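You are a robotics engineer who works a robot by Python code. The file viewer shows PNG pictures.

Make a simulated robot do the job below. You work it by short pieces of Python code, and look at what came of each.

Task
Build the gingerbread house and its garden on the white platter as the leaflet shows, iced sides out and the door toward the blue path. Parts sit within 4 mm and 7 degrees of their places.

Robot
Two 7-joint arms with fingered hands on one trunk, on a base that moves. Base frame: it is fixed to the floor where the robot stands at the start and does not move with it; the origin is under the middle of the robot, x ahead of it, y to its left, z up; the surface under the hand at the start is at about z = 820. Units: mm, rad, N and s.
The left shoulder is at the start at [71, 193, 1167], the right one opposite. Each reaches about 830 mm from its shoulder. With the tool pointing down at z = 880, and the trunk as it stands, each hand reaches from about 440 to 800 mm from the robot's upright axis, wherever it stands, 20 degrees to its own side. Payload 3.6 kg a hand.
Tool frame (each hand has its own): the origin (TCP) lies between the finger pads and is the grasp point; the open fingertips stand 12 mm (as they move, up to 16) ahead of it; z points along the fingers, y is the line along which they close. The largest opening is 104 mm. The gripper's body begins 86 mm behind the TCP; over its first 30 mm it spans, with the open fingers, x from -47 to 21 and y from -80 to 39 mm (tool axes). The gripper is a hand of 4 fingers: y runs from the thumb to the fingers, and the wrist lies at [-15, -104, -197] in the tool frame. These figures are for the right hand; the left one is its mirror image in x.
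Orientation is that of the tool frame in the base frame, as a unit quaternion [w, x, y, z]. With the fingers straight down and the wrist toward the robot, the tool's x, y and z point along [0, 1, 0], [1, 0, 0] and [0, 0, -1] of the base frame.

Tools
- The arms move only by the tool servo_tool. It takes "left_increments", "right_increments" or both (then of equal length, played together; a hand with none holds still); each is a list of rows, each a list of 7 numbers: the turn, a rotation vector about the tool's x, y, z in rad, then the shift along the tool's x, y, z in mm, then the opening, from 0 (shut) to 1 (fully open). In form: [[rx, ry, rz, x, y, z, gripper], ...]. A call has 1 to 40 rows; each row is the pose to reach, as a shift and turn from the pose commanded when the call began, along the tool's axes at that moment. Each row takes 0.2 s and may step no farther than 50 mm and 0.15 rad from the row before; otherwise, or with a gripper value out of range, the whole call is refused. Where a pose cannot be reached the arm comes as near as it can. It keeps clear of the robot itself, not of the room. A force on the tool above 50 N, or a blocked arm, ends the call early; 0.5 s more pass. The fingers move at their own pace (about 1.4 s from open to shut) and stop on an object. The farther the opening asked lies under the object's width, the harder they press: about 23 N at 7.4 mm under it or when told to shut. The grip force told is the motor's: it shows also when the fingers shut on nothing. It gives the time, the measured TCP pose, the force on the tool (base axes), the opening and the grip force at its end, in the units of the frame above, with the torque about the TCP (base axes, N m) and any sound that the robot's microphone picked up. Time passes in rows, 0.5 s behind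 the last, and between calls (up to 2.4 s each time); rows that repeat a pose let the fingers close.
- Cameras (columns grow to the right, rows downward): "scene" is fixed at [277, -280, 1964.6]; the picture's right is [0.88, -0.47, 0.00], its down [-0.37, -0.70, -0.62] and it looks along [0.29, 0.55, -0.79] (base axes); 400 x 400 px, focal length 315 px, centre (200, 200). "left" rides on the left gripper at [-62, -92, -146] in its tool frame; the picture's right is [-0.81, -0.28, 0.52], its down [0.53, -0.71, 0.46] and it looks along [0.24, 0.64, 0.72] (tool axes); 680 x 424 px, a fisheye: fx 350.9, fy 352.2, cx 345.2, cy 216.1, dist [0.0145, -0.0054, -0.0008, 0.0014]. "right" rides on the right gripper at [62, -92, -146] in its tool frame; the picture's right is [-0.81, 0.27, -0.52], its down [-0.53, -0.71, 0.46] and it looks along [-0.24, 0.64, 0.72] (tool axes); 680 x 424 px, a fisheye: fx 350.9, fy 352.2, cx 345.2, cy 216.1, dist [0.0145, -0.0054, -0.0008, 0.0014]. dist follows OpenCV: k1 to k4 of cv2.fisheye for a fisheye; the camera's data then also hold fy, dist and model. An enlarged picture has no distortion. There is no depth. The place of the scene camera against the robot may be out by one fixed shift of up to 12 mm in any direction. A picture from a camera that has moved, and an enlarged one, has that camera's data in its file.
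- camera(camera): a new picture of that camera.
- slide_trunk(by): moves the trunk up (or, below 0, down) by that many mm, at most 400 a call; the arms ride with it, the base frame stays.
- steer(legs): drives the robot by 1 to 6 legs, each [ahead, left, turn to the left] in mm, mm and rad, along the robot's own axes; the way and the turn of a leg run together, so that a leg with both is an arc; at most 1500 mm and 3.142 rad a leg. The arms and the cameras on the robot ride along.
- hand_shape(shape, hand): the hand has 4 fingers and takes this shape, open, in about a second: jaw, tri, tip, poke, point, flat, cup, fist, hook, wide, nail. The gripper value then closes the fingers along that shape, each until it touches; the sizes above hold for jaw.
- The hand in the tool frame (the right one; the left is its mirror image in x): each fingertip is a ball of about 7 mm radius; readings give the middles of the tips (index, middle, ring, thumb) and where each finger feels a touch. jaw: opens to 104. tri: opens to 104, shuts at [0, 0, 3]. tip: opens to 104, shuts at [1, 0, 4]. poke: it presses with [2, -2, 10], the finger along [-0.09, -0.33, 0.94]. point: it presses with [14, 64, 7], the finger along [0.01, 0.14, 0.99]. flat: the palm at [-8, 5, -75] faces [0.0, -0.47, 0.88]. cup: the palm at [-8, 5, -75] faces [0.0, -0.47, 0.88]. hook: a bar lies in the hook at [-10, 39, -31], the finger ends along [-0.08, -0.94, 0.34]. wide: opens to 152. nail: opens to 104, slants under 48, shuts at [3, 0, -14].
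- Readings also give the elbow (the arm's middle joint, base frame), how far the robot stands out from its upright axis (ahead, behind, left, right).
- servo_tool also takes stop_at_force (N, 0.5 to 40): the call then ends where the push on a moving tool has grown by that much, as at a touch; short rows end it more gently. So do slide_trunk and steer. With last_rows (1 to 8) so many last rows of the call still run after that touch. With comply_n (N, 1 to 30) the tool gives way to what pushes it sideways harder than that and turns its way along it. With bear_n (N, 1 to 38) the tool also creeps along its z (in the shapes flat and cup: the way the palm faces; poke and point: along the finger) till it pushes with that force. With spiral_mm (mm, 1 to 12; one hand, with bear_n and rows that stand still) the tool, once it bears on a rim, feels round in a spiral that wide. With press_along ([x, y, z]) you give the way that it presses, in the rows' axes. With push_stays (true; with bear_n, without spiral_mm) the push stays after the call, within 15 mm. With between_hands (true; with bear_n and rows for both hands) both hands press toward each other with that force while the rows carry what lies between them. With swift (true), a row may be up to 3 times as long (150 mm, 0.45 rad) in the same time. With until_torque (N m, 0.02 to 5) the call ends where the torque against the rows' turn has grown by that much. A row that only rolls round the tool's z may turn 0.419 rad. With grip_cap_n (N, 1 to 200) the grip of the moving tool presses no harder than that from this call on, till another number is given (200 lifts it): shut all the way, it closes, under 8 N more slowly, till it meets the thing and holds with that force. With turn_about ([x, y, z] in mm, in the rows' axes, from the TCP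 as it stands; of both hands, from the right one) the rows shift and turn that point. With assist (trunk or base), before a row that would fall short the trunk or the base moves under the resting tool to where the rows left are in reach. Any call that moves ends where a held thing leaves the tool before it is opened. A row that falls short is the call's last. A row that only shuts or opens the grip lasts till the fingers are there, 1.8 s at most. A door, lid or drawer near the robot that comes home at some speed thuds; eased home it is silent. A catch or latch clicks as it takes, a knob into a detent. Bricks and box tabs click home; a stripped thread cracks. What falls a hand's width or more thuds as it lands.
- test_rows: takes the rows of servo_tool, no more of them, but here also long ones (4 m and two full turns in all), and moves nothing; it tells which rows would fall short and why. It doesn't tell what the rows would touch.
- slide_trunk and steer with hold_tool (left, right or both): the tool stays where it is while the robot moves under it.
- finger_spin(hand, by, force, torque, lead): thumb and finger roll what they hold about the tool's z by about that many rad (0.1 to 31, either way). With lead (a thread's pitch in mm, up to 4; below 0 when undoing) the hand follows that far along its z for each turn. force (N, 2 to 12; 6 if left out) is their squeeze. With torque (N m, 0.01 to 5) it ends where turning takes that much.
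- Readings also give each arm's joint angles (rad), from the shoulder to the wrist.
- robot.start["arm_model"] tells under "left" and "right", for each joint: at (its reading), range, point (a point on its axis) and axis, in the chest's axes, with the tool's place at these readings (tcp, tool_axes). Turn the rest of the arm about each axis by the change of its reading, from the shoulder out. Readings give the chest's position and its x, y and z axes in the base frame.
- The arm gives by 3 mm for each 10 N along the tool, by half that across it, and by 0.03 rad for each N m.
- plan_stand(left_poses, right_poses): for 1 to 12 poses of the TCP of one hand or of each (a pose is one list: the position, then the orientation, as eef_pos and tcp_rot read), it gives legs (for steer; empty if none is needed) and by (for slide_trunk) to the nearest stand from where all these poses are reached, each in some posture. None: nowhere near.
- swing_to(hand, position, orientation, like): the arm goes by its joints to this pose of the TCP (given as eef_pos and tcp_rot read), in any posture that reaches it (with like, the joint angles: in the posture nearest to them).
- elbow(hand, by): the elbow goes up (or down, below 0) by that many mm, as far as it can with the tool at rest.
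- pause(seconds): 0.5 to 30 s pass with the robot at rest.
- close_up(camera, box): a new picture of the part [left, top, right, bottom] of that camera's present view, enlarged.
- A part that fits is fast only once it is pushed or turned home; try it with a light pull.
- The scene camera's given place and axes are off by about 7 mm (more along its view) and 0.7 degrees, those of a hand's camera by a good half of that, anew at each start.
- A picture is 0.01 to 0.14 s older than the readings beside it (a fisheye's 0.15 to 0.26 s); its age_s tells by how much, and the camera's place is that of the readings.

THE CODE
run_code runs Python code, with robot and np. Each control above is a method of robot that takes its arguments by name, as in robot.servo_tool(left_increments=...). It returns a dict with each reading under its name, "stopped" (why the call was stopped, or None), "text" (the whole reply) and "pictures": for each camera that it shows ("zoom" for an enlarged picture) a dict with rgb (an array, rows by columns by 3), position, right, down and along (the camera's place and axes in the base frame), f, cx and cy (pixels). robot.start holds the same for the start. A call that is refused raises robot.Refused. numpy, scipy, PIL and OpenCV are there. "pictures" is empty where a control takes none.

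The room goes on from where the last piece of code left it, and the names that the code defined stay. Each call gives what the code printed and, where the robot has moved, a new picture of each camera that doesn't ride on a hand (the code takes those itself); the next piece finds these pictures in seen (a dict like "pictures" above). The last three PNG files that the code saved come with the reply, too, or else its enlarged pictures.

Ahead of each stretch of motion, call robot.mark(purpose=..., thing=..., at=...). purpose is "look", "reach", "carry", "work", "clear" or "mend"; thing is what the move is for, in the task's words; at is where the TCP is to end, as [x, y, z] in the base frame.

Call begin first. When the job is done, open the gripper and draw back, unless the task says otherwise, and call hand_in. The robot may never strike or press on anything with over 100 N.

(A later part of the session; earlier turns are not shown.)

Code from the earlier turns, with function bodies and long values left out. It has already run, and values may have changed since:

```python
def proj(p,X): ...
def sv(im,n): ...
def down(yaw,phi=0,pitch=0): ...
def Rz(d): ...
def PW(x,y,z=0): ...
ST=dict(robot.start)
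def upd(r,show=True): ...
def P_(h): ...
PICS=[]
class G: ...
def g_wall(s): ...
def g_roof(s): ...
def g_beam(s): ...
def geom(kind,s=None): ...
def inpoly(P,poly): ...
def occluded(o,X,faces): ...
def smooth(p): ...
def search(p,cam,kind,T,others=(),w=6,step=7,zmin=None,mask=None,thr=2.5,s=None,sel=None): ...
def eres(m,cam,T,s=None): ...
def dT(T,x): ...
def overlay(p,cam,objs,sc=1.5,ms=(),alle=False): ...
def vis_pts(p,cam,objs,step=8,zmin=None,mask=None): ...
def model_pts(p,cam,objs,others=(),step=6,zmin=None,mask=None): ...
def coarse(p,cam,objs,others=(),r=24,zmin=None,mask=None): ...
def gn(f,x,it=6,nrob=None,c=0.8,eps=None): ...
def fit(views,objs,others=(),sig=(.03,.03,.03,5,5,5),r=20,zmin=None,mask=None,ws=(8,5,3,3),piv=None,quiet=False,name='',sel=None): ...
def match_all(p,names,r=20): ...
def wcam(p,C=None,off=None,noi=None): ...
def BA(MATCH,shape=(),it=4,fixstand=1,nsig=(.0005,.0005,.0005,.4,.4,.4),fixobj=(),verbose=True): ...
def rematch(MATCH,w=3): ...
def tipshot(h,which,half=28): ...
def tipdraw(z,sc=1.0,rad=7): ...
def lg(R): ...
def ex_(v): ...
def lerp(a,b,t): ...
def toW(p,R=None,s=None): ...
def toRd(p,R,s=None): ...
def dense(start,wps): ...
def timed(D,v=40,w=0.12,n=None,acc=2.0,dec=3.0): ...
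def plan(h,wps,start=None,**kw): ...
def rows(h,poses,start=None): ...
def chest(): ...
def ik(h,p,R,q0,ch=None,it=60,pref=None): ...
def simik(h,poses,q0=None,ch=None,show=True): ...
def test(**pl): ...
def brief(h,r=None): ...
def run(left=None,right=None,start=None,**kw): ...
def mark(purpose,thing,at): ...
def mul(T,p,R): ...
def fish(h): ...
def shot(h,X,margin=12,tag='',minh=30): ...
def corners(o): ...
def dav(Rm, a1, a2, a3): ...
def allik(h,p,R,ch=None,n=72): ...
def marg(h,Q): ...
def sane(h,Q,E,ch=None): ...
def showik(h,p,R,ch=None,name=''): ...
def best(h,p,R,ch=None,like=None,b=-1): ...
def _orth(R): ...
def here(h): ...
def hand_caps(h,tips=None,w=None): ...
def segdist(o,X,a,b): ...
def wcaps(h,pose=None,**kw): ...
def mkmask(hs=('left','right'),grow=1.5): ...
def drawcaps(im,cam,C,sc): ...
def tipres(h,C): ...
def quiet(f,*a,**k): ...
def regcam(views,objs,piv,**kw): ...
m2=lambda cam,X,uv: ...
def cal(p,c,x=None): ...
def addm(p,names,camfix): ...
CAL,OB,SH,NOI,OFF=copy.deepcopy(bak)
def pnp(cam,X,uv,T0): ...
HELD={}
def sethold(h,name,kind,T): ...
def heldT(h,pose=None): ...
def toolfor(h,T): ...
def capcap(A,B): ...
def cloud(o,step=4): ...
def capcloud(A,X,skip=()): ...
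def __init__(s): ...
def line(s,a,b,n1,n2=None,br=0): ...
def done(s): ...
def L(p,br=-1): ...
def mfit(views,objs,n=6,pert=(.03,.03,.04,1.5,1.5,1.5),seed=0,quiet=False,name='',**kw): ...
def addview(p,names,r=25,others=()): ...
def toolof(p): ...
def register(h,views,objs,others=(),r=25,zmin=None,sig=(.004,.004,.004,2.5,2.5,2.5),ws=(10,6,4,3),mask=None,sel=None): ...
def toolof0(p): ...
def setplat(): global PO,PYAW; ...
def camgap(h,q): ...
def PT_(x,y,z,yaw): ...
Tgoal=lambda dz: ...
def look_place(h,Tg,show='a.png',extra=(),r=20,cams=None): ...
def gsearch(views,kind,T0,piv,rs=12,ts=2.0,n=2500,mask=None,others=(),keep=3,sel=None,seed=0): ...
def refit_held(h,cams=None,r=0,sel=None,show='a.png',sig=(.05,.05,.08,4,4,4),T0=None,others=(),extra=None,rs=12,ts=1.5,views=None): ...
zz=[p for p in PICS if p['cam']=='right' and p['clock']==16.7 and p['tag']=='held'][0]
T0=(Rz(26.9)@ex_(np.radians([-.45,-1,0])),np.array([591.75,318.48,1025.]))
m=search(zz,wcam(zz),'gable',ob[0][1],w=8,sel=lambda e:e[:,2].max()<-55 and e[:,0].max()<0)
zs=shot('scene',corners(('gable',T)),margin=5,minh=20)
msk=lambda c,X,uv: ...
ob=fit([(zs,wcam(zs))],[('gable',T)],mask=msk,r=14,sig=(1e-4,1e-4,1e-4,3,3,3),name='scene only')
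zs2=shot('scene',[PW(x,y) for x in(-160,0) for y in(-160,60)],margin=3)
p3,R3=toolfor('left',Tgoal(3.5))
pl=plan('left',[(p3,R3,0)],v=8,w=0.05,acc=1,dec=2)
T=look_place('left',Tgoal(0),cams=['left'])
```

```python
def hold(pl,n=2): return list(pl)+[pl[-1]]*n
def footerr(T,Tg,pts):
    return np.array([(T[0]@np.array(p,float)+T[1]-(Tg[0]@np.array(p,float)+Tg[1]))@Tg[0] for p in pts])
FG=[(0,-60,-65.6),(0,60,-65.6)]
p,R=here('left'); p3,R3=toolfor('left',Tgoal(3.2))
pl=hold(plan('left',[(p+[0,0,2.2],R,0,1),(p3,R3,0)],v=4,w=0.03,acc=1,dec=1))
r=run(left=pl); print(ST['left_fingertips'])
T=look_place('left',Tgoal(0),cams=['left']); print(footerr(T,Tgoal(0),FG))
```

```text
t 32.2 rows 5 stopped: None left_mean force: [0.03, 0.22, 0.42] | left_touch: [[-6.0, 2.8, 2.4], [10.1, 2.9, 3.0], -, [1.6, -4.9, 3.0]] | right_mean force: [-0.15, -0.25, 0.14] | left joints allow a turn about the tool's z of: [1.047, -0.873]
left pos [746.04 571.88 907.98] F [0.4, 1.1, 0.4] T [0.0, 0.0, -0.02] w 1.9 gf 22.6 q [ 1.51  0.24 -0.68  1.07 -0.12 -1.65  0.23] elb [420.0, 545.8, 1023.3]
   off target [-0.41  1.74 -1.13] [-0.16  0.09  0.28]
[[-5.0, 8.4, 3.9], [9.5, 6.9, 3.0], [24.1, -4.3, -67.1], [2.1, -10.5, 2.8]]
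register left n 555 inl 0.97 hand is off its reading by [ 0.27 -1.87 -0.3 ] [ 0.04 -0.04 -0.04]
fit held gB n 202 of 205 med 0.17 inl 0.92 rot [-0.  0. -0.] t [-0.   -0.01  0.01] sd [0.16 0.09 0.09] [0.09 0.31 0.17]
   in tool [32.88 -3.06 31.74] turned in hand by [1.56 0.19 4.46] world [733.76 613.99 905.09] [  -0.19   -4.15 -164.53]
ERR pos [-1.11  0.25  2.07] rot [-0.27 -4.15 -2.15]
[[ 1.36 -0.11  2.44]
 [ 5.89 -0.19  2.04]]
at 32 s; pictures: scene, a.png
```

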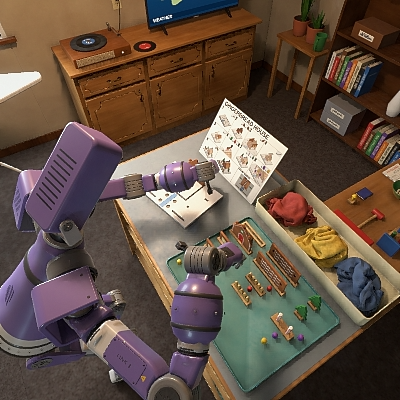

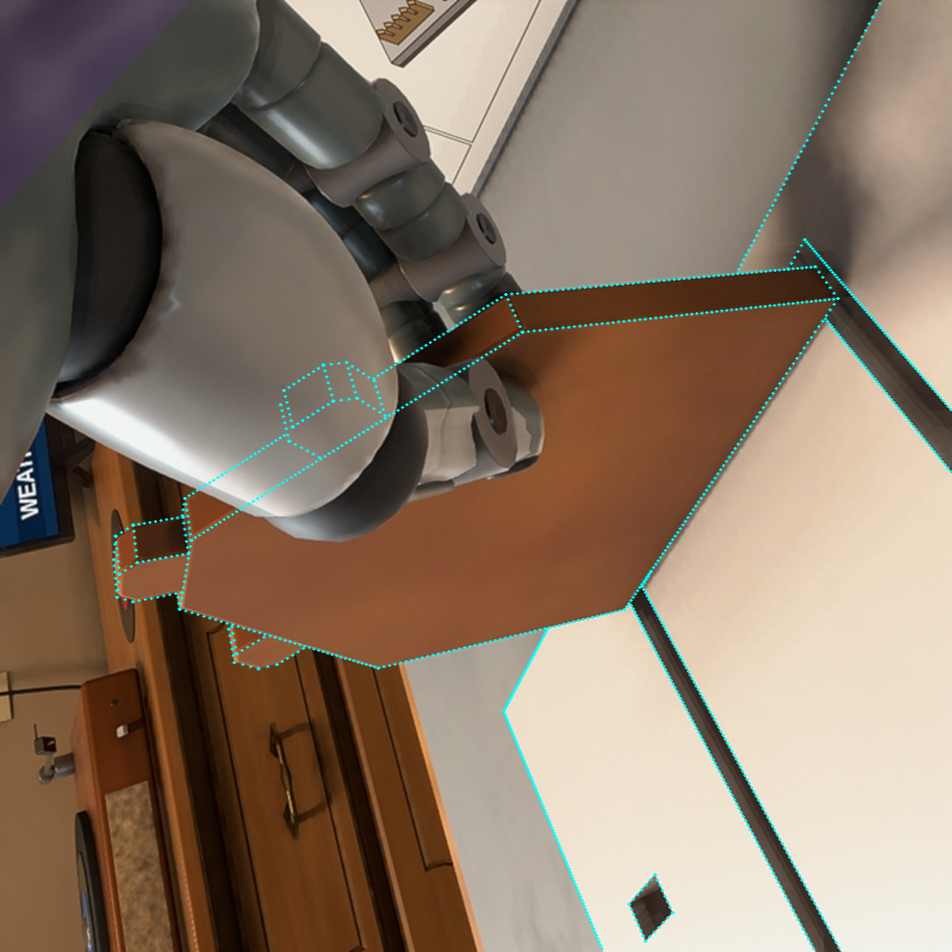

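```python
lib=r'''
def leanT(Tg,hb,lean,gap,height,t=4.0,gw=4.42):
    """Tg: pose with the foot on the platter's top over the groove; lean>0 tips the top to local +x.
    The low edge lies gap mm from the wall it faces, height mm over the top."""
    s=np.sign(lean) if lean else 1; R=Tg[0]@ex_([0,np.radians(lean),0])
    edge=Tg[1]+Tg[0]@np.array([s*(gw-gap),0,-hb+height]); return (R,edge-R@np.array([s*t,0,-hb]))
def lowedge(T,Tg,hb,hl,s,t=4.0,gw=4.42):
    E=np.array([(T[0]@np.array([s*t,y,-hb])+T[1]-Tg[1])@Tg[0] for y in(-hl,hl)])
    print('low edge: gap to wall',gw-s*E[:,0],'along',E[:,1].mean().round(2),'height',E[:,2]+hb,'lean %.1f'%np.degrees(lg(Tg[0].T@T[0])[1]))
'''
open('lib9.py','w').write(lib); exec(lib)
p3,R3=toolfor('left',leanT(Tgoal(0),65.6,-11,3.3,2.5))
pl=hold(plan('left',[(p3,R3,0)],v=6,w=0.05,acc=1,dec=1),3)
r=run(left=pl,grip_cap_n=12); print(ST['left_fingertips'])
T=look_place('left',Tgoal(0),cams=['left']); lowedge(T,Tgoal(0),65.6,60,-1); print('true off target',here('left')[0]-p3)
```

```text
t 33.7 rows 7 stopped: None left_mean force: [-0.18, 0.18, -0.08] | left_touch: [[-7.1, 0.9, 3.1], [9.0, 4.0, 3.9], -, [2.6, -4.0, 3.2]] | right_mean force: [0.33, 0.05, 0.0] | left joints allow a turn about the tool's z of: [0.698, -0.524]
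left pos [755.37 573.53 907.63] F [-0.2, 0.2, 0.1] T [0.05, 0.02, 0.01] w 2.5 gf 11.4 q [ 1.64  0.15 -0.66  0.77 -0.07 -1.6   0.17] elb [437.8, 520.2, 1060.9]
   off target [-1.01  0.06 -0.12] [ 0.17  0.31 -0.24]
[[-7.2, 6.3, 3.5], [7.1, 9.2, 4.3], [24.1, -4.3, -67.1], [3.5, -10.5, 3.1]]
register left n 584 inl 0.99 hand is off its reading by [ 0.66 -0.3  -0.05] [ 0.01 -0.01 -0.  ]
fit held gB n 160 of 162 med 0.15 inl 0.96 rot [ 0. -0. -0.] t [-0.  0. -0.] sd [0.18 0.13 0.11] [0.11 0.57 0.46]
   in tool [32.35  4.19 34.45] turned in hand by [ 2.28 -2.86 15.15] world [747.71 619.49 901.11] [   5.39  -22.55 -173.5 ]
ERR pos [-16.07  -0.77  -1.91] rot [  3.12 -22.97  -9.9 ]
low edge: gap to wall [ 1.09 19.88] along 1.16 height [-3.37  7.04] lean -23.0
true off target [-0.35 -0.23 -0.18]
at 34 s; pictures: scene, a.png
```

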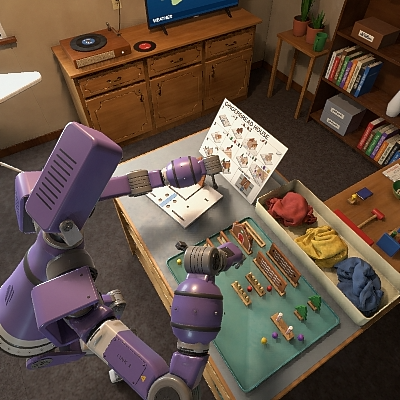

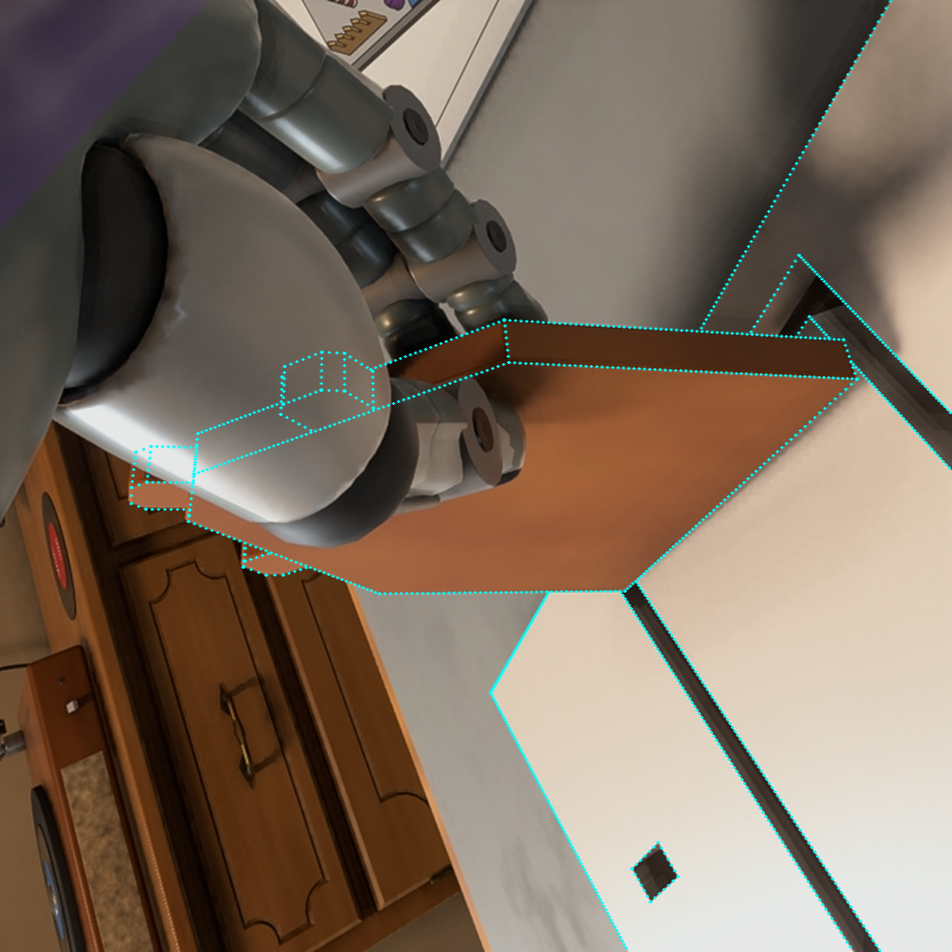

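```python
def rolled(Hd,th): Q=ex_([0,0,np.radians(th)]); c=np.array([0,0,3.]); return (Q@Hd[0],Q@(Hd[1]-c)+c)
H0=HELD['left'][2]; G0=Tgoal(0)
Hn=rolled(H0,-12); Tt=leanT(G0,65.6,-10,0,-1.8); Tt=(Tt[0]@ex_([np.radians(0.7),0,0]),Tt[1]); Tt=(Tt[0],Tt[1]+G0[0]@np.array([0,-0.8,0]))
R3=Tt[0]@Hn[0].T; p3=Tt[1]-R3@Hn[1]; p,R=here('left'); print('hand move',(p3-p)@G0[0],np.degrees(lg(R3@R.T))@G0[0])
pl=plan('left',[(p3,R3,0)],v=2,w=0.02,acc=1,dec=1)
for ps in pl:
    def edge(th):
        Hh=rolled(H0,th); T=(ps[1]@Hh[0],ps[1]@Hh[1]+ps[0]); return np.array([(T[0]@np.array([x,y,-65.6])+T[1]-G0[1])@G0[0] for x in(-4,4) for y in(-59.7,59.7)])+[0,0,65.6],T
    ths=np.linspace(0,-20,201); g=np.array([edge(t)[0][0,0]+4.42 for t in ths]); th=ths[np.argmax(g>=0)]; E,T=edge(th)
    print('th %.1f'%th,'low far',E[0],'low near',E[1],'high far',E[2],'high near',E[3])
```

```text
hand move [-2.75  0.7  -3.49] [-2.05  4.97  0.86]
th 0.0 low far [ -4.05 -57.76  -3.38] low near [14.56 59.77  6.39] high far [  3.23 -59.16  -0.37] high near [21.84 58.37  9.4 ]
th -2.2 low far [ -4.41 -58.28  -3.13] low near [10.84 59.9   4.54] high far [  3.03 -59.41  -0.42] high near [18.28 58.76  7.25]
th -5.1 low far [ -4.37 -58.77  -2.84] low near [ 6.42 60.01  2.66] high far [  3.24 -59.57  -0.5 ] high near [14.03 59.21  5.  ]
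th -7.8 low far [ -4.4  -59.19  -2.66] low near [ 2.12 59.97  1.03] high far [  3.34 -59.68  -0.68] high near [ 9.86 59.49  3.  ]
th -10.5 low far [ -4.4  -59.55  -2.55] low near [-2.23 59.82 -0.42] high far [  3.44 -59.72  -0.95] high near [ 5.61 59.65  1.18]
th -11.8 low far [ -4.4  -59.7   -2.52] low near [-4.35 59.69 -1.05] high far [  3.47 -59.72  -1.11] high near [ 3.52 59.67  0.35]
at 34 s; pictures: none, as the robot has not moved
```

```python
p3=p3+[0,0,-0.5]
pl=hold(plan('left',[(p3,R3,0)],v=2,w=0.025,acc=1,dec=1),2)
r=run(left=pl); print(ST['left_fingertips'])
HELD['left']=('gB','gable',Hn)
T=look_place('left',G0,cams=['left']); lowedge(T,G0,65.6,60,-1); print('true off target',here('left')[0]-p3)
```

```text
t 35.2 rows 7 stopped: None left_mean force: [-0.31, 0.78, 0.89] | left_touch: [[-8.0, 2.9, 3.1], [9.4, 2.8, 4.4], -, [0.5, -4.7, 4.3]] | right_mean force: [0.12, -0.19, 0.19] | left joints allow a turn about the tool's z of: [0.698, -0.524]
left pos [759.46 575.31 904.71] F [0.5, -0.1, -0.3] T [-0.01, 0.01, 0.0] w 2.5 gf 12.4 q [ 1.6   0.16 -0.69  0.81 -0.14 -1.58  0.24] elb [434.8, 523.4, 1050.7]
   off target [0.6  1.91 1.13] [ 0.08 -0.11  0.16]
[[-8.7, 7.4, 3.4], [8.9, 9.1, 3.8], [24.1, -4.3, -67.1], [0.6, -10.5, 3.0]]
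register left n 597 inl 0.96 hand is off its reading by [ 0.24 -0.87 -0.24] [-0.03 -0.04 -0.13]
fit held gB n 178 of 180 med 0.16 inl 0.98 rot [-0. -0. -0.] t [-0. -0.  0.] sd [0.16 0.11 0.1 ] [0.09 0.43 0.26]
   in tool [31.2  -1.16 34.12] turned in hand by [ 1.65 -0.21  3.59] world [746.15 618.47 900.47] [   1.02  -13.49 -163.92]
ERR pos [-14.27  -0.27  -2.55] rot [  0.83 -13.5   -1.41]
low edge: gap to wall [0.23 2.94] along 0.58 height [-2.7  -0.63] lean -13.5
true off target [0.84 1.03 0.9 ]
at 35 s; pictures: scene, a.png
```

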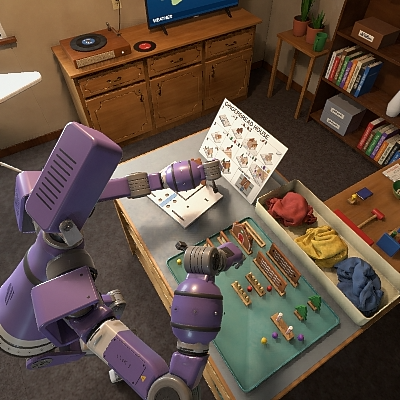

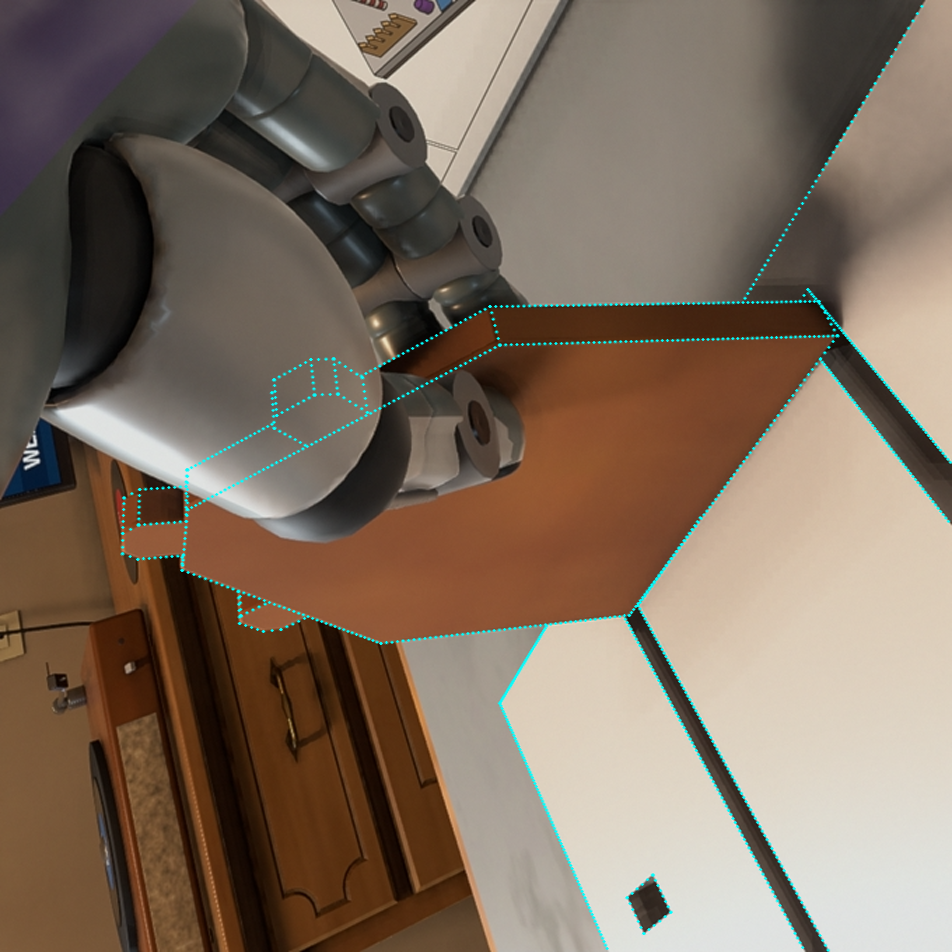

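```python
def yawed(T,Tg,deg,about):
    Q=Tg[0]@ex_([0,0,np.radians(deg)])@Tg[0].T; c=Tg[1]+Tg[0]@np.array(about,float); return (Q@T[0],Q@(T[1]-c)+c)
W_=[yawed(leanT(G0,65.6,-12,-0.8,-2.0),G0,1.5,(0,-60,0)),yawed(leanT(G0,65.6,-6,-0.8,-4.2),G0,1.0,(0,-60,0)),leanT(G0,65.6,-2,0,-8),leanT(G0,65.6,-0.01,0.4,-15)]
wps=[(*toolfor('left',T_),0,1) for T_ in W_]
pl=plan('left',wps,v=3,w=0.03,acc=1,dec=1)
mark('work','back gable into its groove',wps[-1][0])
r=run(left=pl,stop_at_force=5); print(ST['left_fingertips'])
look_place.sel=lambda e:e[:,2].max()>-55
T=look_place('left',G0,cams=['left']); print(footerr(T,G0,FG))
```

```text
t 38.2 rows 12 stopped: stopped in row 12 (left hand): the force on the tool changed by as much as was asked; the commanded pose now lies on the row's line, as far along as the tool got left_touch: [[-8.1, 2.2, 3.1], [7.4, 2.9, 3.1], -, [-1.1, -6.1, 3.1]] | left joints allow a turn about the tool's z of: [1.396, -0.698] | stopped in row 12 (left hand): the force on the tool changed by as much as was asked; the commanded pose now lies on the row's line, as far along as the tool got
left pos [746.1  569.53 896.8 ] F [-0.7, 0.8, 1.7] T [0.0, 0.03, -0.05] w 3.2 gf 11.7 q [ 1.46  0.25 -0.78  1.1  -0.25 -1.63  0.44] elb [413.4, 548.0, 1009.4]
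   off target [-0.39 -0.35  5.5 ] [-0.38  0.84  0.08]
[[-7.7, 6.8, 3.4], [7.7, 7.1, 3.6], [24.1, -4.3, -67.1], [0.5, -11.4, 2.7]]
register left n 519 inl 1.00 hand is off its reading by [ 0.78  0.85 -1.51] [ 0.06 -0.12 -0.03]
fit held gB n 127 of 142 med 0.11 inl 0.98 rot [ 0.02 -0.01  0.01] t [ 0.01  0.06 -0.02] sd [0.35 0.17 0.26] [0.3  1.49 0.34]
   in tool [30.99 -1.43 34.06] turned in hand by [-0.59  0.54 -1.17] world [732.77 614.1  891.83] [  -0.39    0.46 -161.85]
ERR pos [ -0.2   -0.16 -11.2 ] rot [-0.4   0.46  0.54]
[[ -0.16  -0.61 -10.78]
 [ -1.29  -0.62 -11.61]]
at 38 s; pictures: scene, a.png
```

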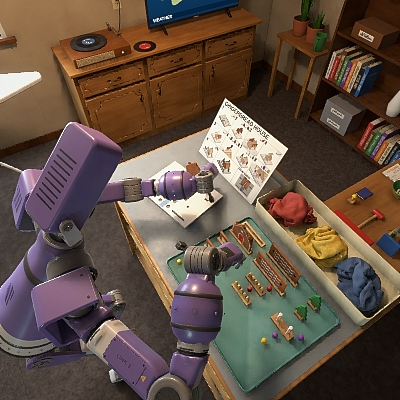

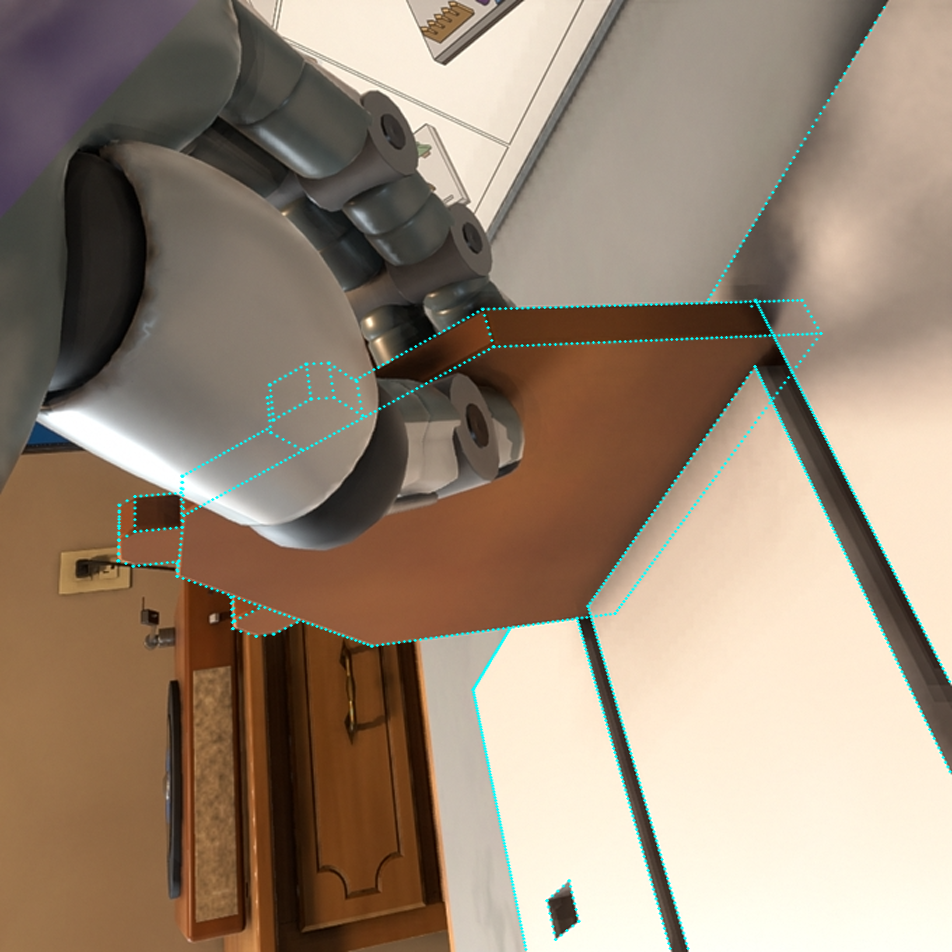

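```python
OB['gB']=('gable',PT_(SH['p_gx'],0,SH['g_hb']-11.3,180)); HELD.pop('left')
GR_T=(np.array([0,0,14.]),down(0))
pF,RF=mul((Rz(3.58),OB['gF'][1][1]),*GR_T)
p,R=here('left')
pl=[(p,R,0.27)]+plan('left',[(p-R[:,2]*60,R,0.3,30),(pF+[-10,60,105],RF,0.3,50),(pF+[0,0,62],RF,0.3)],start=(p,R,0.27)); pl=hold(pl,1)
q=simik('left',pl); test(left=pl)
XS=np.vstack([cloud(OB[n]) for n in('gB','gF')])
print([capcloud(wcaps('left',ps,w=104*ps[2]),XS)[0] for ps in pl],min(capcap(wcaps('left',ps,w=30),wcaps('right')) for ps in pl))
mark('reach','front gable',pF)
r=run(left=pl)
def look_pick(h,name,others=(),show='a.png',r=20,zmin=838):
    z=shot(h,corners(OB[name]),tag='tray'); register(h,[z],[OB[name]],others=[OB[n] for n in others],r=r,zmin=zmin,sig=(.002,.002,.002,2.5,2.5,2.5))
    if show: sv(overlay(z,wcam(z),[OB[name]]+[OB[n] for n in others],1.3),show)
    return z
z=look_pick('left','gF',['w2']); print(here('left')[0]-pl[-1][0])
zs=shot('scene',corners(OB['gB']),margin=6); ob=fit([(zs,wcam(zs))],[OB['gB']],zmin=840,r=6,sig=(.001,.02,.003,1,1,1),name='gB scene'); sv(overlay(zs,wcam(zs),[OB['gB'],OB['plat']],2.2),'b.png')
```

```text
left n 15 err 0.0 0.000 margin 0.23 step 0.14 elbow z>=1008 q [ 1.73 -0.1  -0.92  1.02  0.38 -1.51  0.87] elbow [ 443.  437. 1081.] wrist [ 636.  237. 1162.] ext 552
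every row is in reach
[7.5, 8.4, 16.0, 46.0, 77.9, 110.4, 133.9, 110.7, 89.1, 72.6, 48.1, 24.8, 16.5, 15.0, 15.0] (61.0, 17, 0)
t 42.6 rows 15 stopped: None left joints allow a turn about the tool's z of: [1.396, -0.698]
left pos [739.54 230.3  964.82] F [0.7, 0.5, 0.3] T [0.0, 0.01, 0.0] w 29.7 gf 0.0 q [ 1.74 -0.08 -0.95  1.05  0.4  -1.52  0.89] elb [446.7, 443.6, 1079.3]
   off target [-1.76  1.7   0.2 ] [ 0.4  -0.16 -0.16]
register left n 332 inl 0.86 hand is off its reading by [ 0.23 -1.93 -0.25] [-0.02 -0.05  0.03]
[-1.54 -0.23 -0.05]
fit gB scene n 96 of 102 med 0.27 inl 0.95 rot [-0.   -0.24  0.02] t [ 0.39 -0.38 -0.17] sd [0.06 0.41 0.15] [0.38 0.65 0.73]
at 43 s; pictures: scene, a.png, b.png
```

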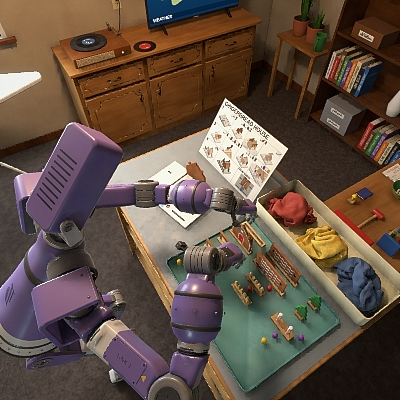

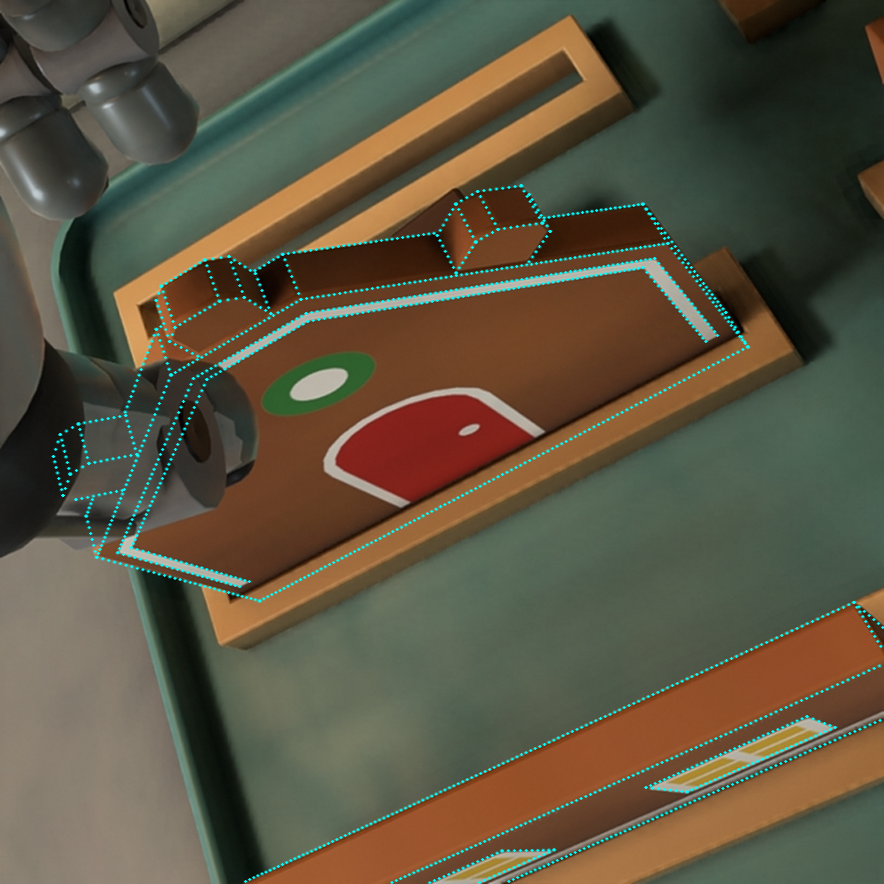

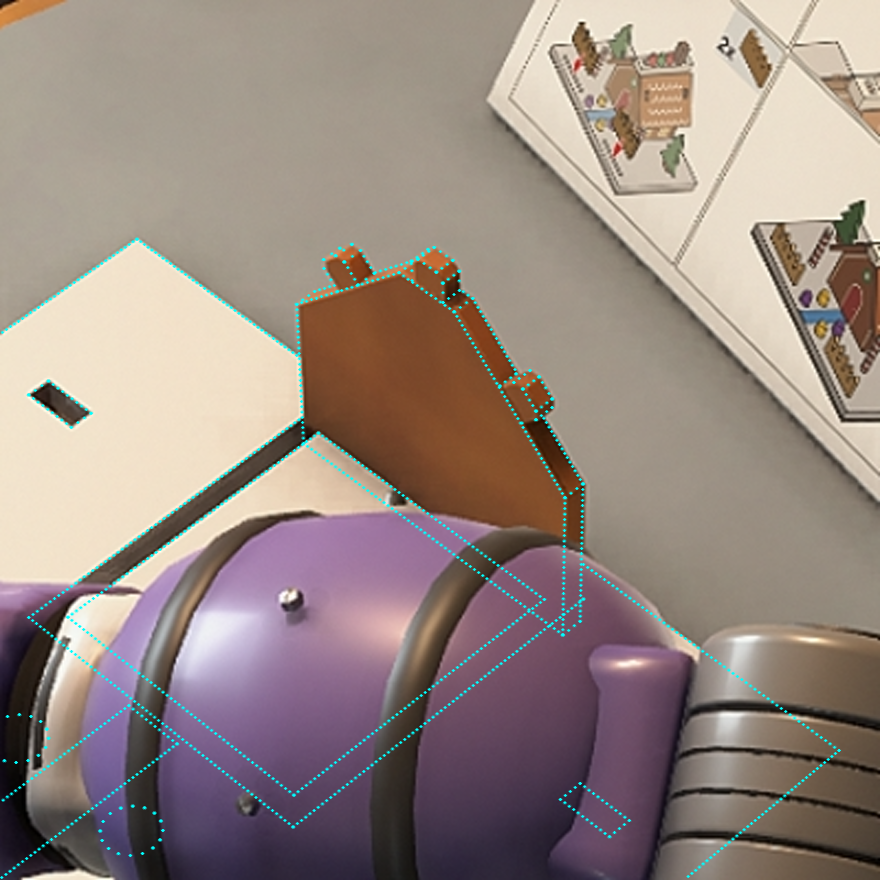

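```python
def touches(h): 
    t=ST.get(h+'_touch'); return 0 if not t else sum(x is not None for x in t)
_upd=upd
def upd(r,show=True):
    for h in('left','right'): ST.pop(h+'_touch',None)
    return _upd(r)
pl=plan('left',[(pF,RF,0.22)],v=25)+[(pF,RF,0.0)]
r=run(left=pl,grip_cap_n=12); print(ST['left_fingertips'])
assert touches('left')>=3
HELD['left']=('gF','gable',(GR_T[1].T,-GR_T[1].T@GR_T[0]))
G0=PT_(-SH['p_gx'],0,SH['g_hb'],0)
pH,RH=toolfor('left',leanT(G0,65.6,10,3.5,14))
pl=plan('left',[(pF+[0,0,16],RF,0)],start=(pF,RF,0),v=8,acc=1.5,dec=0.01)
pl+=plan('left',[(pF+[0,0,90],RF,0,40),(pH+[0,-30,70],RH,0,50),(pH,RH,0)],start=pl[-1],v=35,acc=1); pl=hold(pl)
q=simik('left',pl); XS=np.vstack([cloud(OB[n],6) for n in('gB','w2','w1')])
from scipy.spatial import cKDTree
def objgap(h,pl,X): 
    tr=cKDTree(X); return [round(float(tr.query(cloud((HELD[h][1],heldT(h,ps)),8))[0].min())) for ps in pl]
print(objgap('left',pl,XS))
mark('carry','front gable',pH)
r=run(left=pl,start={'left':(pF,RF)}); print(ST['left_fingertips'])
look_place.sel=None
T=look_place('left',G0,extra=['gB']); lowedge(T,G0,65.6,60,1); print('true off target',here('left')[0]-pH)
```

```text
t 45.3 rows 6 stopped: None left_touch: [[-7.9, 1.9, 4.6], [9.0, 2.3, 4.6], -, [-0.6, -6.6, 3.3]] | left joints allow a turn about the tool's z of: [1.222, -0.524]
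left pos [742.69 229.45 903.14] F [-0.3, -0.4, 0.0] T [-0.02, 0.02, -0.03] w 4.5 gf 12.3 q [ 1.75 -0.03 -1.21  1.    0.55 -1.34  1.04] elb [446.1, 453.9, 1078.9]
   off target [1.39 0.84 0.51] [-0.04 -0.19  0.28]
[[-8.4, 7.1, 3.9], [9.0, 7.5, 4.7], [24.5, -7.5, -56.8], [0.0, -12.1, 3.1]]
left n 21 err 0.0 0.000 margin 0.38 step 0.13 elbow z>=1082 q [ 1.88  1.05 -1.41  1.8   1.07 -1.36  1.08] elbow [ 326.  747. 1138.] wrist [ 558.  574. 1143.] ext 420
[57, 57, 57, 57, 56, 55, 48, 43, 39, 50, 75, 105, 114, 114, 114, 110, 103, 98, 97, 97, 97]
t 49.6 rows 21 stopped: None left_mean force: [0.08, 0.33, -0.43] | left_touch: [[-8.1, 2.4, 4.2], [8.3, 1.9, 3.1], -, [0.5, -5.9, 3.5]] | right_mean force: [-0.12, 0.34, 0.13] | left joints allow a turn about the tool's z of: [2.269, -2.269]
left pos [627.77 583.2  928.11] F [1.5, 0.2, -0.9] T [-0.01, -0.04, -0.01] w 3.8 gf 12.0 q [ 1.48  0.95 -0.86  1.79  0.9  -1.57  0.94] elb [319.5, 730.4, 1072.0]
   off target [-0.5   2.44 -2.4 ] [-0.26  0.11 -0.04]
[[-8.4, 7.4, 4.0], [8.1, 6.8, 3.0], [24.8, -4.0, -65.3], [-0.3, -11.0, 1.6]]
register left n 708 inl 0.98 hand is off its reading by [ 0.78 -1.65  0.09] [-0.05 -0.04 -0.03]
fit held gF n 346 of 350 med 0.26 inl 0.94 rot [ 0. -0.  0.] t [ 0.    0.   -0.01] sd [0.1  0.07 0.09] [0.08 0.12 0.36]
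   in tool [ 0.95 -1.3  14.18] turned in hand by [1.83 1.04 0.42] world [624.68 581.25 914.46] [ 0.68 11.99 17.08]
ERR pos [ 7.52  1.55 11.44] rot [ 0.74 11.98 -0.61]
low edge: gap to wall [7.31 5.89] along 2.43 height [11.35 12.74] lean 12.0
true off target [ 0.28  0.79 -2.31]
at 50 s; pictures: scene, a.png
```

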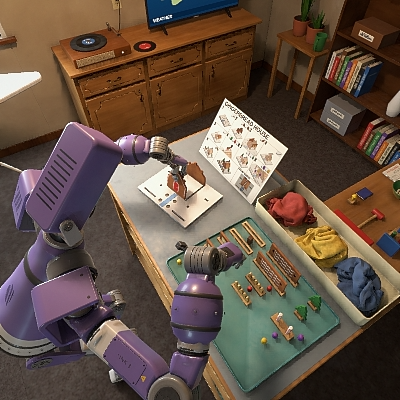

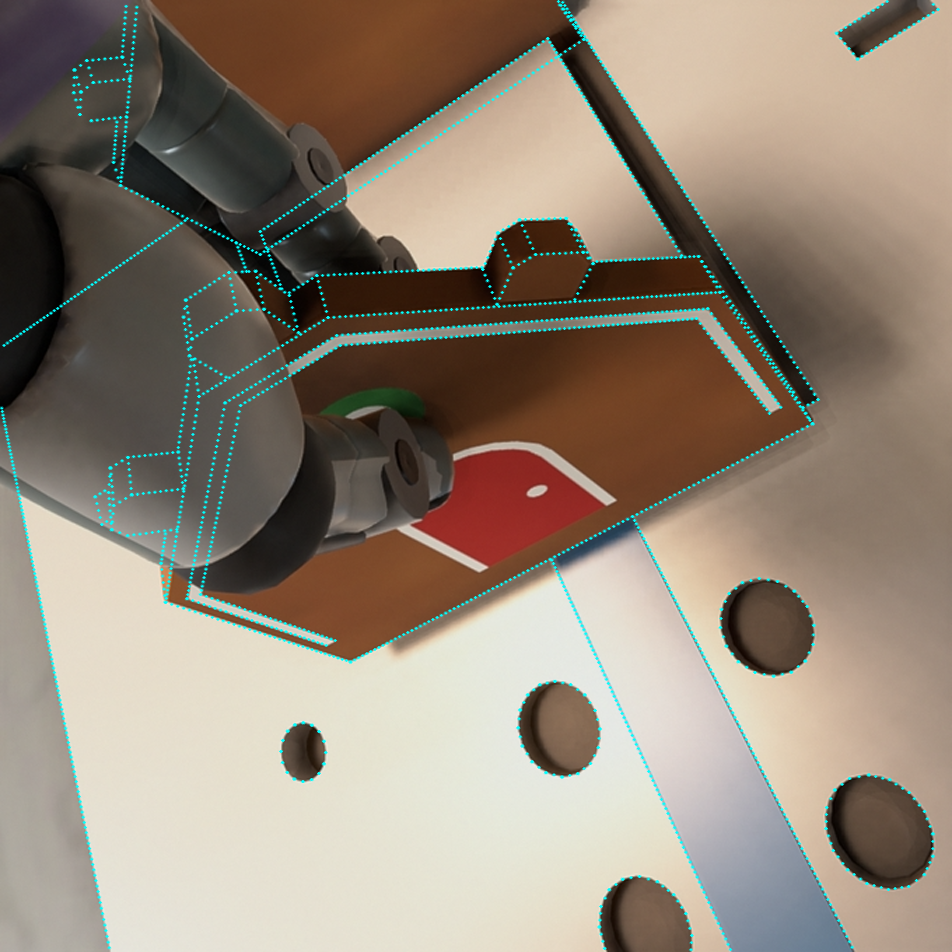

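```python
def insert_lean(h,G0,hb,lean,depth=14,force=5,over=2.5,thing=''):
    s=np.sign(lean); a=abs(lean); dip=8*np.sin(np.radians(a))
    W_=[leanT(G0,hb,lean,3.2,1.0),leanT(G0,hb,lean,2.6,-dip*.75),leanT(G0,hb,lean,-over,-dip-.4),leanT(G0,hb,s*a*.5,-over*.6,-4.5),leanT(G0,hb,s*1.5,0,-8),leanT(G0,hb,s*.01,0.4,-depth)]
    wps=[(*toolfor(h,T_),0,0.8) for T_ in W_]
    pl=plan(h,wps,v=3.5,w=0.035,acc=1,dec=1); mark('work',thing,wps[-1][0])
    return run(**{h:pl},stop_at_force=force)
r=insert_lean('left',G0,65.6,10,thing='front gable into its groove')
look_place.sel=lambda e:e[:,2].max()>-55
T=look_place('left',G0,extra=['gB']); print(footerr(T,G0,FG))
```

```text
t 52.1 rows 13 stopped: stopped in row 10 (left hand): the force on the tool changed by as much as was asked; the commanded pose now lies on the row's line, as far along as the tool got left_touch: [[-8.0, 2.0, 4.2], [8.0, 2.3, 3.2], -, [0.2, -6.0, 3.2]] | left joints allow a turn about the tool's z of: [2.618, -2.618] | stopped in row 10 (left hand): the force on the tool changed by as much as was asked; the commanded pose now lies on the row's line, as far along as the tool got
left pos [629.69 580.22 914.94] F [0.3, 0.6, -0.5] T [0.02, 0.02, -0.01] w 3.8 gf 11.9 q [ 1.42  1.   -0.89  1.89  0.79 -1.47  1.04] elb [311.1, 739.3, 1068.5]
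   off target [10.66  3.11 11.68] [-1.67  5.33  0.17]
register left n 757 inl 1.00 hand is off its reading by [ 0.12 -0.96  0.15] [-0.03 -0.12  0.04]
fit held gF n 296 of 302 med 0.28 inl 0.92 rot [ 0.02 -0.02 -0.  ] t [0.   0.   0.03] sd [0.23 0.23 0.13] [0.12 0.15 0.56]
   in tool [ 1.15 -1.7  14.08] turned in hand by [2.23 0.68 0.2 ] world [627.07 579.29 901.13] [ 0.62  7.72 17.62]
ERR pos [ 9.21 -1.03 -1.89] rot [ 0.62  7.72 -0.04]
[[ 0.32 -0.32 -1.94]
 [ 0.48 -0.33 -0.65]]
at 52 s; pictures: scene, a.png
```

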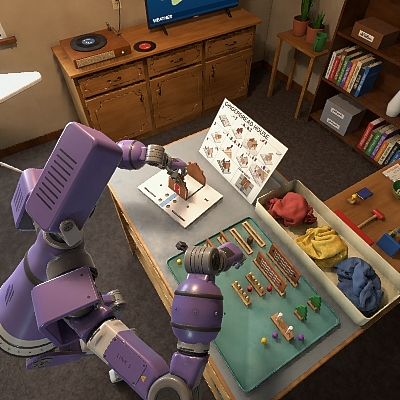

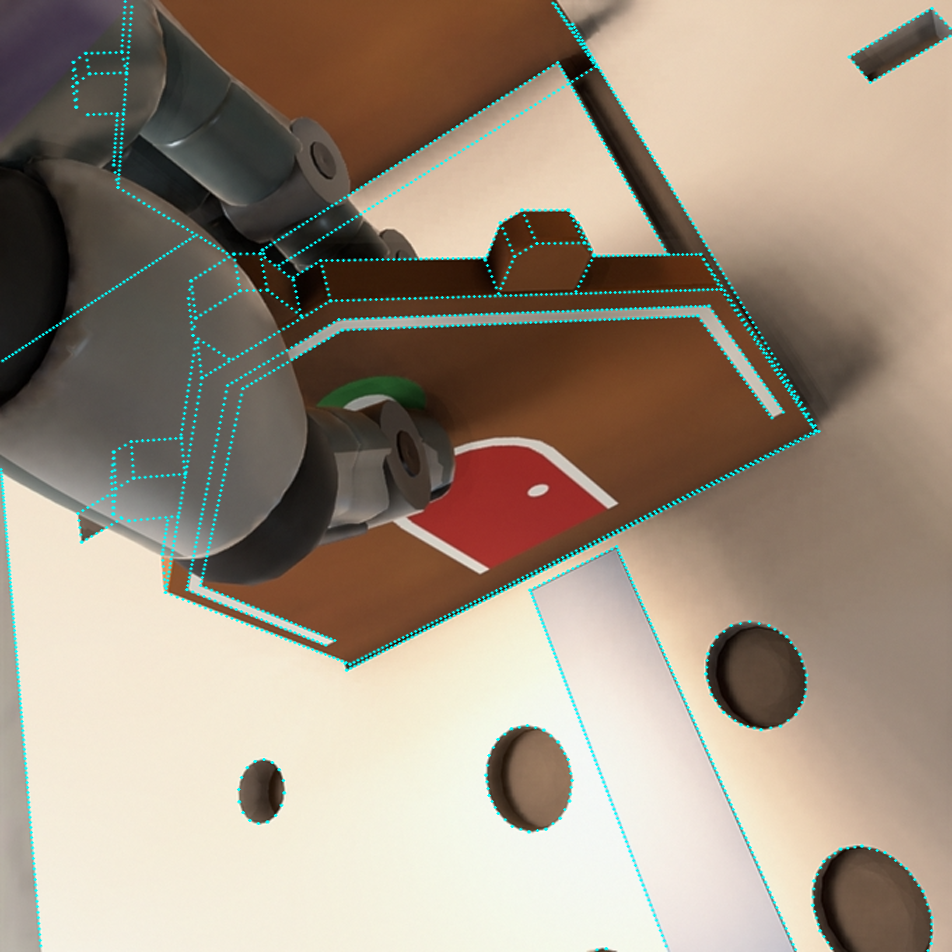

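```python
def finish_lean(h,G0,hb,lean,h0,depth=14,force=5):
    s=np.sign(lean); a=abs(lean)
    W_=[leanT(G0,hb,s*min(a*.45,3),0.1,h0-1.2),leanT(G0,hb,s*.8,0.3,h0-5),leanT(G0,hb,s*.01,0.4,-depth)]
    pl=plan(h,[(*toolfor(h,T_),0,0.8) for T_ in W_],v=3.5,w=0.035,acc=1,dec=1); return run(**{h:pl},stop_at_force=force)
r=finish_lean('left',G0,65.6,7.7,-1.8)
T=look_place('left',G0,extra=['gB']); print(footerr(T,G0,FG))
```

```text
t 53.7 rows 7 stopped: None left_touch: [[-7.8, 1.8, 4.5], [9.1, 2.3, 2.8], -, [-1.0, -5.3, 2.7]] | left joints allow a turn about the tool's z of: [3.665, -1.92]
left pos [618.73 577.6  907.42] F [-0.1, -0.2, 3.5] T [-0.04, 0.01, -0.03] w 2.9 gf 12.5 q [ 1.32  1.06 -0.9   2.03  0.63 -1.39  1.17] elb [284.5, 751.9, 1064.6]
   off target [-0.17  0.56  4.21] [ 0.03  0.32 -0.06]
register left n 783 inl 0.99 hand is off its reading by [ 0.39 -0.49 -1.08] [-0.01  0.16 -0.01]
fit held gF n 290 of 300 med 0.25 inl 0.91 rot [ 0.02 -0.02 -0.  ] t [-0.01 -0.01  0.03] sd [0.25 0.24 0.13] [0.19 0.16 0.57]
   in tool [ 1.18 -1.65 14.36] turned in hand by [-0.4  -0.36 -0.59] world [618.16 577.62 891.89] [-0.24  0.09 18.12]
ERR pos [  0.21   0.06 -11.14] rot [-0.24  0.08  0.51]
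[[  0.65  -0.21 -10.89]
 [ -0.41  -0.21 -11.39]]
at 54 s; pictures: scene, a.png
```

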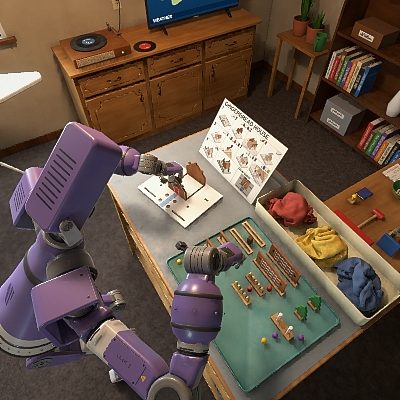

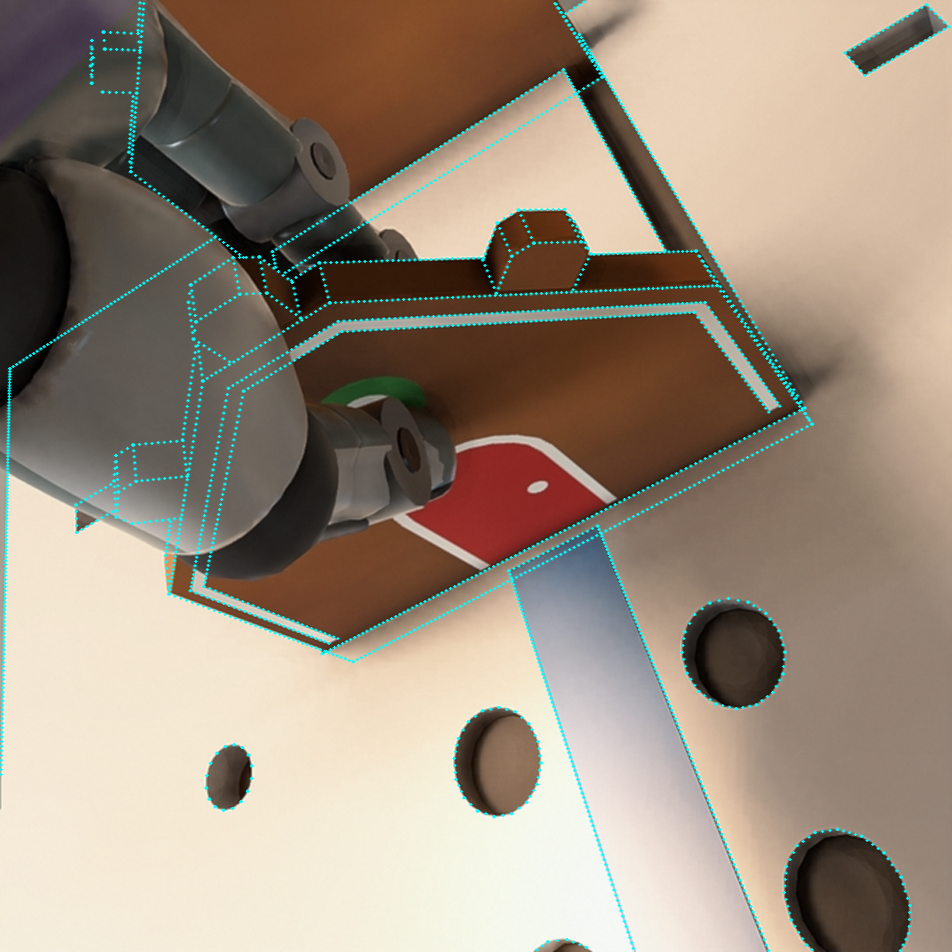

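```python
OB['gF']=('gable',PT_(-SH['p_gx'],0,SH['g_hb']-11.1,0))
def showik(h,p,R,ch=None,name='',bs=(1,-1)):
    Q,E,d=allik(h,p,R,ch); s='%s %s ext %.0f'%(name,h,d)
    if len(Q):
        ok=sane(h,Q,E,ch); Q,E=Q[ok],E[ok]
        for b in bs:
            m=np.sign(Q[:,5])==b
            if m.any():
                q,e=Q[m],E[m]; i=marg(h,q).argmax(); s+=' | q6%+d: n %d margin %.2f q %s elbow %s camgap %.0f'%(b,m.sum(),marg(h,q)[i],q[i],e[i].round(),camgap(h,q[i]))
    print(s)
SH['w_h']=63.
for phi in(0,10,20):
    showik('left',[611.5,220.5,866],down(3.6,phi),name='pick w1 %d'%phi,bs=(-1,)); showik('left',PW(0,56,33),down(-72.4,phi),name='place L %d'%phi,bs=(-1,))
for phi in(0,-15,-30,-40):
    showik('left',[676,224.5,866],down(3.6,phi),name='pick w2 %d'%phi,bs=(-1,)); showik('left',PW(0,-56,33),down(107.6,phi),name='place R %d'%phi,bs=(-1,))
showik('left',[469,55,829],down(8.6),name='pick beam',bs=(-1,)); showik('right',[469,55,829],down(8.6),name='pick beam');showik('left',PW(0,0,112),down(-72.4),name='place beam',bs=(-1,))
```

```text
pick w1 0 left ext 458 | q6-1: n 24 margin 0.55 q [ 1.89  0.15 -1.7   1.61  0.74 -1.44  1.65] elbow [ 455.  510. 1111.] camgap 93
place L 0 left ext 567 | q6-1: n 57 margin 0.71 q [ 1.77  0.89 -1.36  0.88  2.08 -1.29 -1.42] elbow [ 357.  718. 1110.] camgap 67
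pick w1 10 left ext 480 | q6-1: n 24 margin 0.43 q [ 1.93  0.03 -1.75  1.49  0.8  -1.54  1.57] elbow [ 456.  473. 1121.] camgap 93
place L 10 left ext 534 | q6-1: n 56 margin 0.89 q [ 1.64  1.02 -1.21  1.16  1.96 -1.11 -1.38] elbow [ 321.  745. 1100.] camgap 77
pick w1 20 left ext 505 | q6-1: n 22 margin 0.32 q [ 1.89 -0.08 -1.72  1.35  0.76 -1.69  1.42] elbow [ 450.  439. 1109.] camgap 93
place L 20 left ext 503 | q6-1: n 62 margin 1.04 q [ 1.43  1.1  -0.99  1.36  1.81 -0.97 -1.36] elbow [ 289.  760. 1083.] camgap 85
pick w2 0 left ext 508 | q6-1: n 24 margin 0.50 q [ 1.8   0.1  -1.53  1.33  0.68 -1.37  1.38] elbow [ 449.  495. 1086.] camgap 93
place R 0 left ext 574 | q6-1: n 24 margin 0.35 q [ 2.11  0.22 -2.19  0.82  1.61 -1.66  2.43] elbow [ 457.  540. 1166.] camgap 93
pick w2 -15 left ext 484 | q6-1: n 24 margin 0.66 q [ 1.77  0.25 -1.54  1.47  0.69 -1.14  1.53] elbow [ 444.  544. 1080.] camgap 93
place R -15 left ext 531 | q6-1: n 14 margin 0.24 q [ 2.    0.42 -1.85  1.18  1.13 -1.75  2.76] elbow [ 443.  593. 1141.] camgap 93
pick w2 -30 left ext 469 | q6-1: n 22 margin 0.79 q [ 1.76  0.38 -1.6   1.55  0.66 -0.85  1.72] elbow [ 434.  583. 1078.] camgap 93
place R -30 left ext 496 | q6-1: n 4 margin 0.10 q [ 1.74  0.5  -1.5   1.4   0.64 -1.91  2.9 ] elbow [ 421.  617. 1079.] camgap 93
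pick w2 -40 left ext 466 | q6-1: n 18 margin 0.85 q [ 1.69  0.45 -1.57  1.57  0.58 -0.68  1.81] elbow [ 421.  602. 1061.] camgap 93
place R -40 left ext 480 | q6-1: n 10 margin 0.15 q [ 2.25  0.3  -2.42  1.49  1.17 -1.47 -2.85] elbow [ 450.  566. 1202.] camgap 93
pick beam left ext 509
pick beam right ext 275 | q6+1: n 15 margin 0.12 q [ 0.4   1.19 -0.33  2.39 -2.6   1.1  -2.32] elbow [ 162. -179. 1041.] camgap 93 | q6-1: n 23 margin 0.12 q [-0.42  2.37  0.01  2.39 -0.06 -0.74  2.29] elbow [ 341. -110. 1281.] camgap 93
place beam left ext 552 | q6-1: n 48 margin 0.70 q [ 2.02  0.87 -1.56  1.02  2.16 -1.27 -1.22] elbow [ 369.  714. 1158.] camgap 66
at 54 s; pictures: none, as the robot has not moved
```

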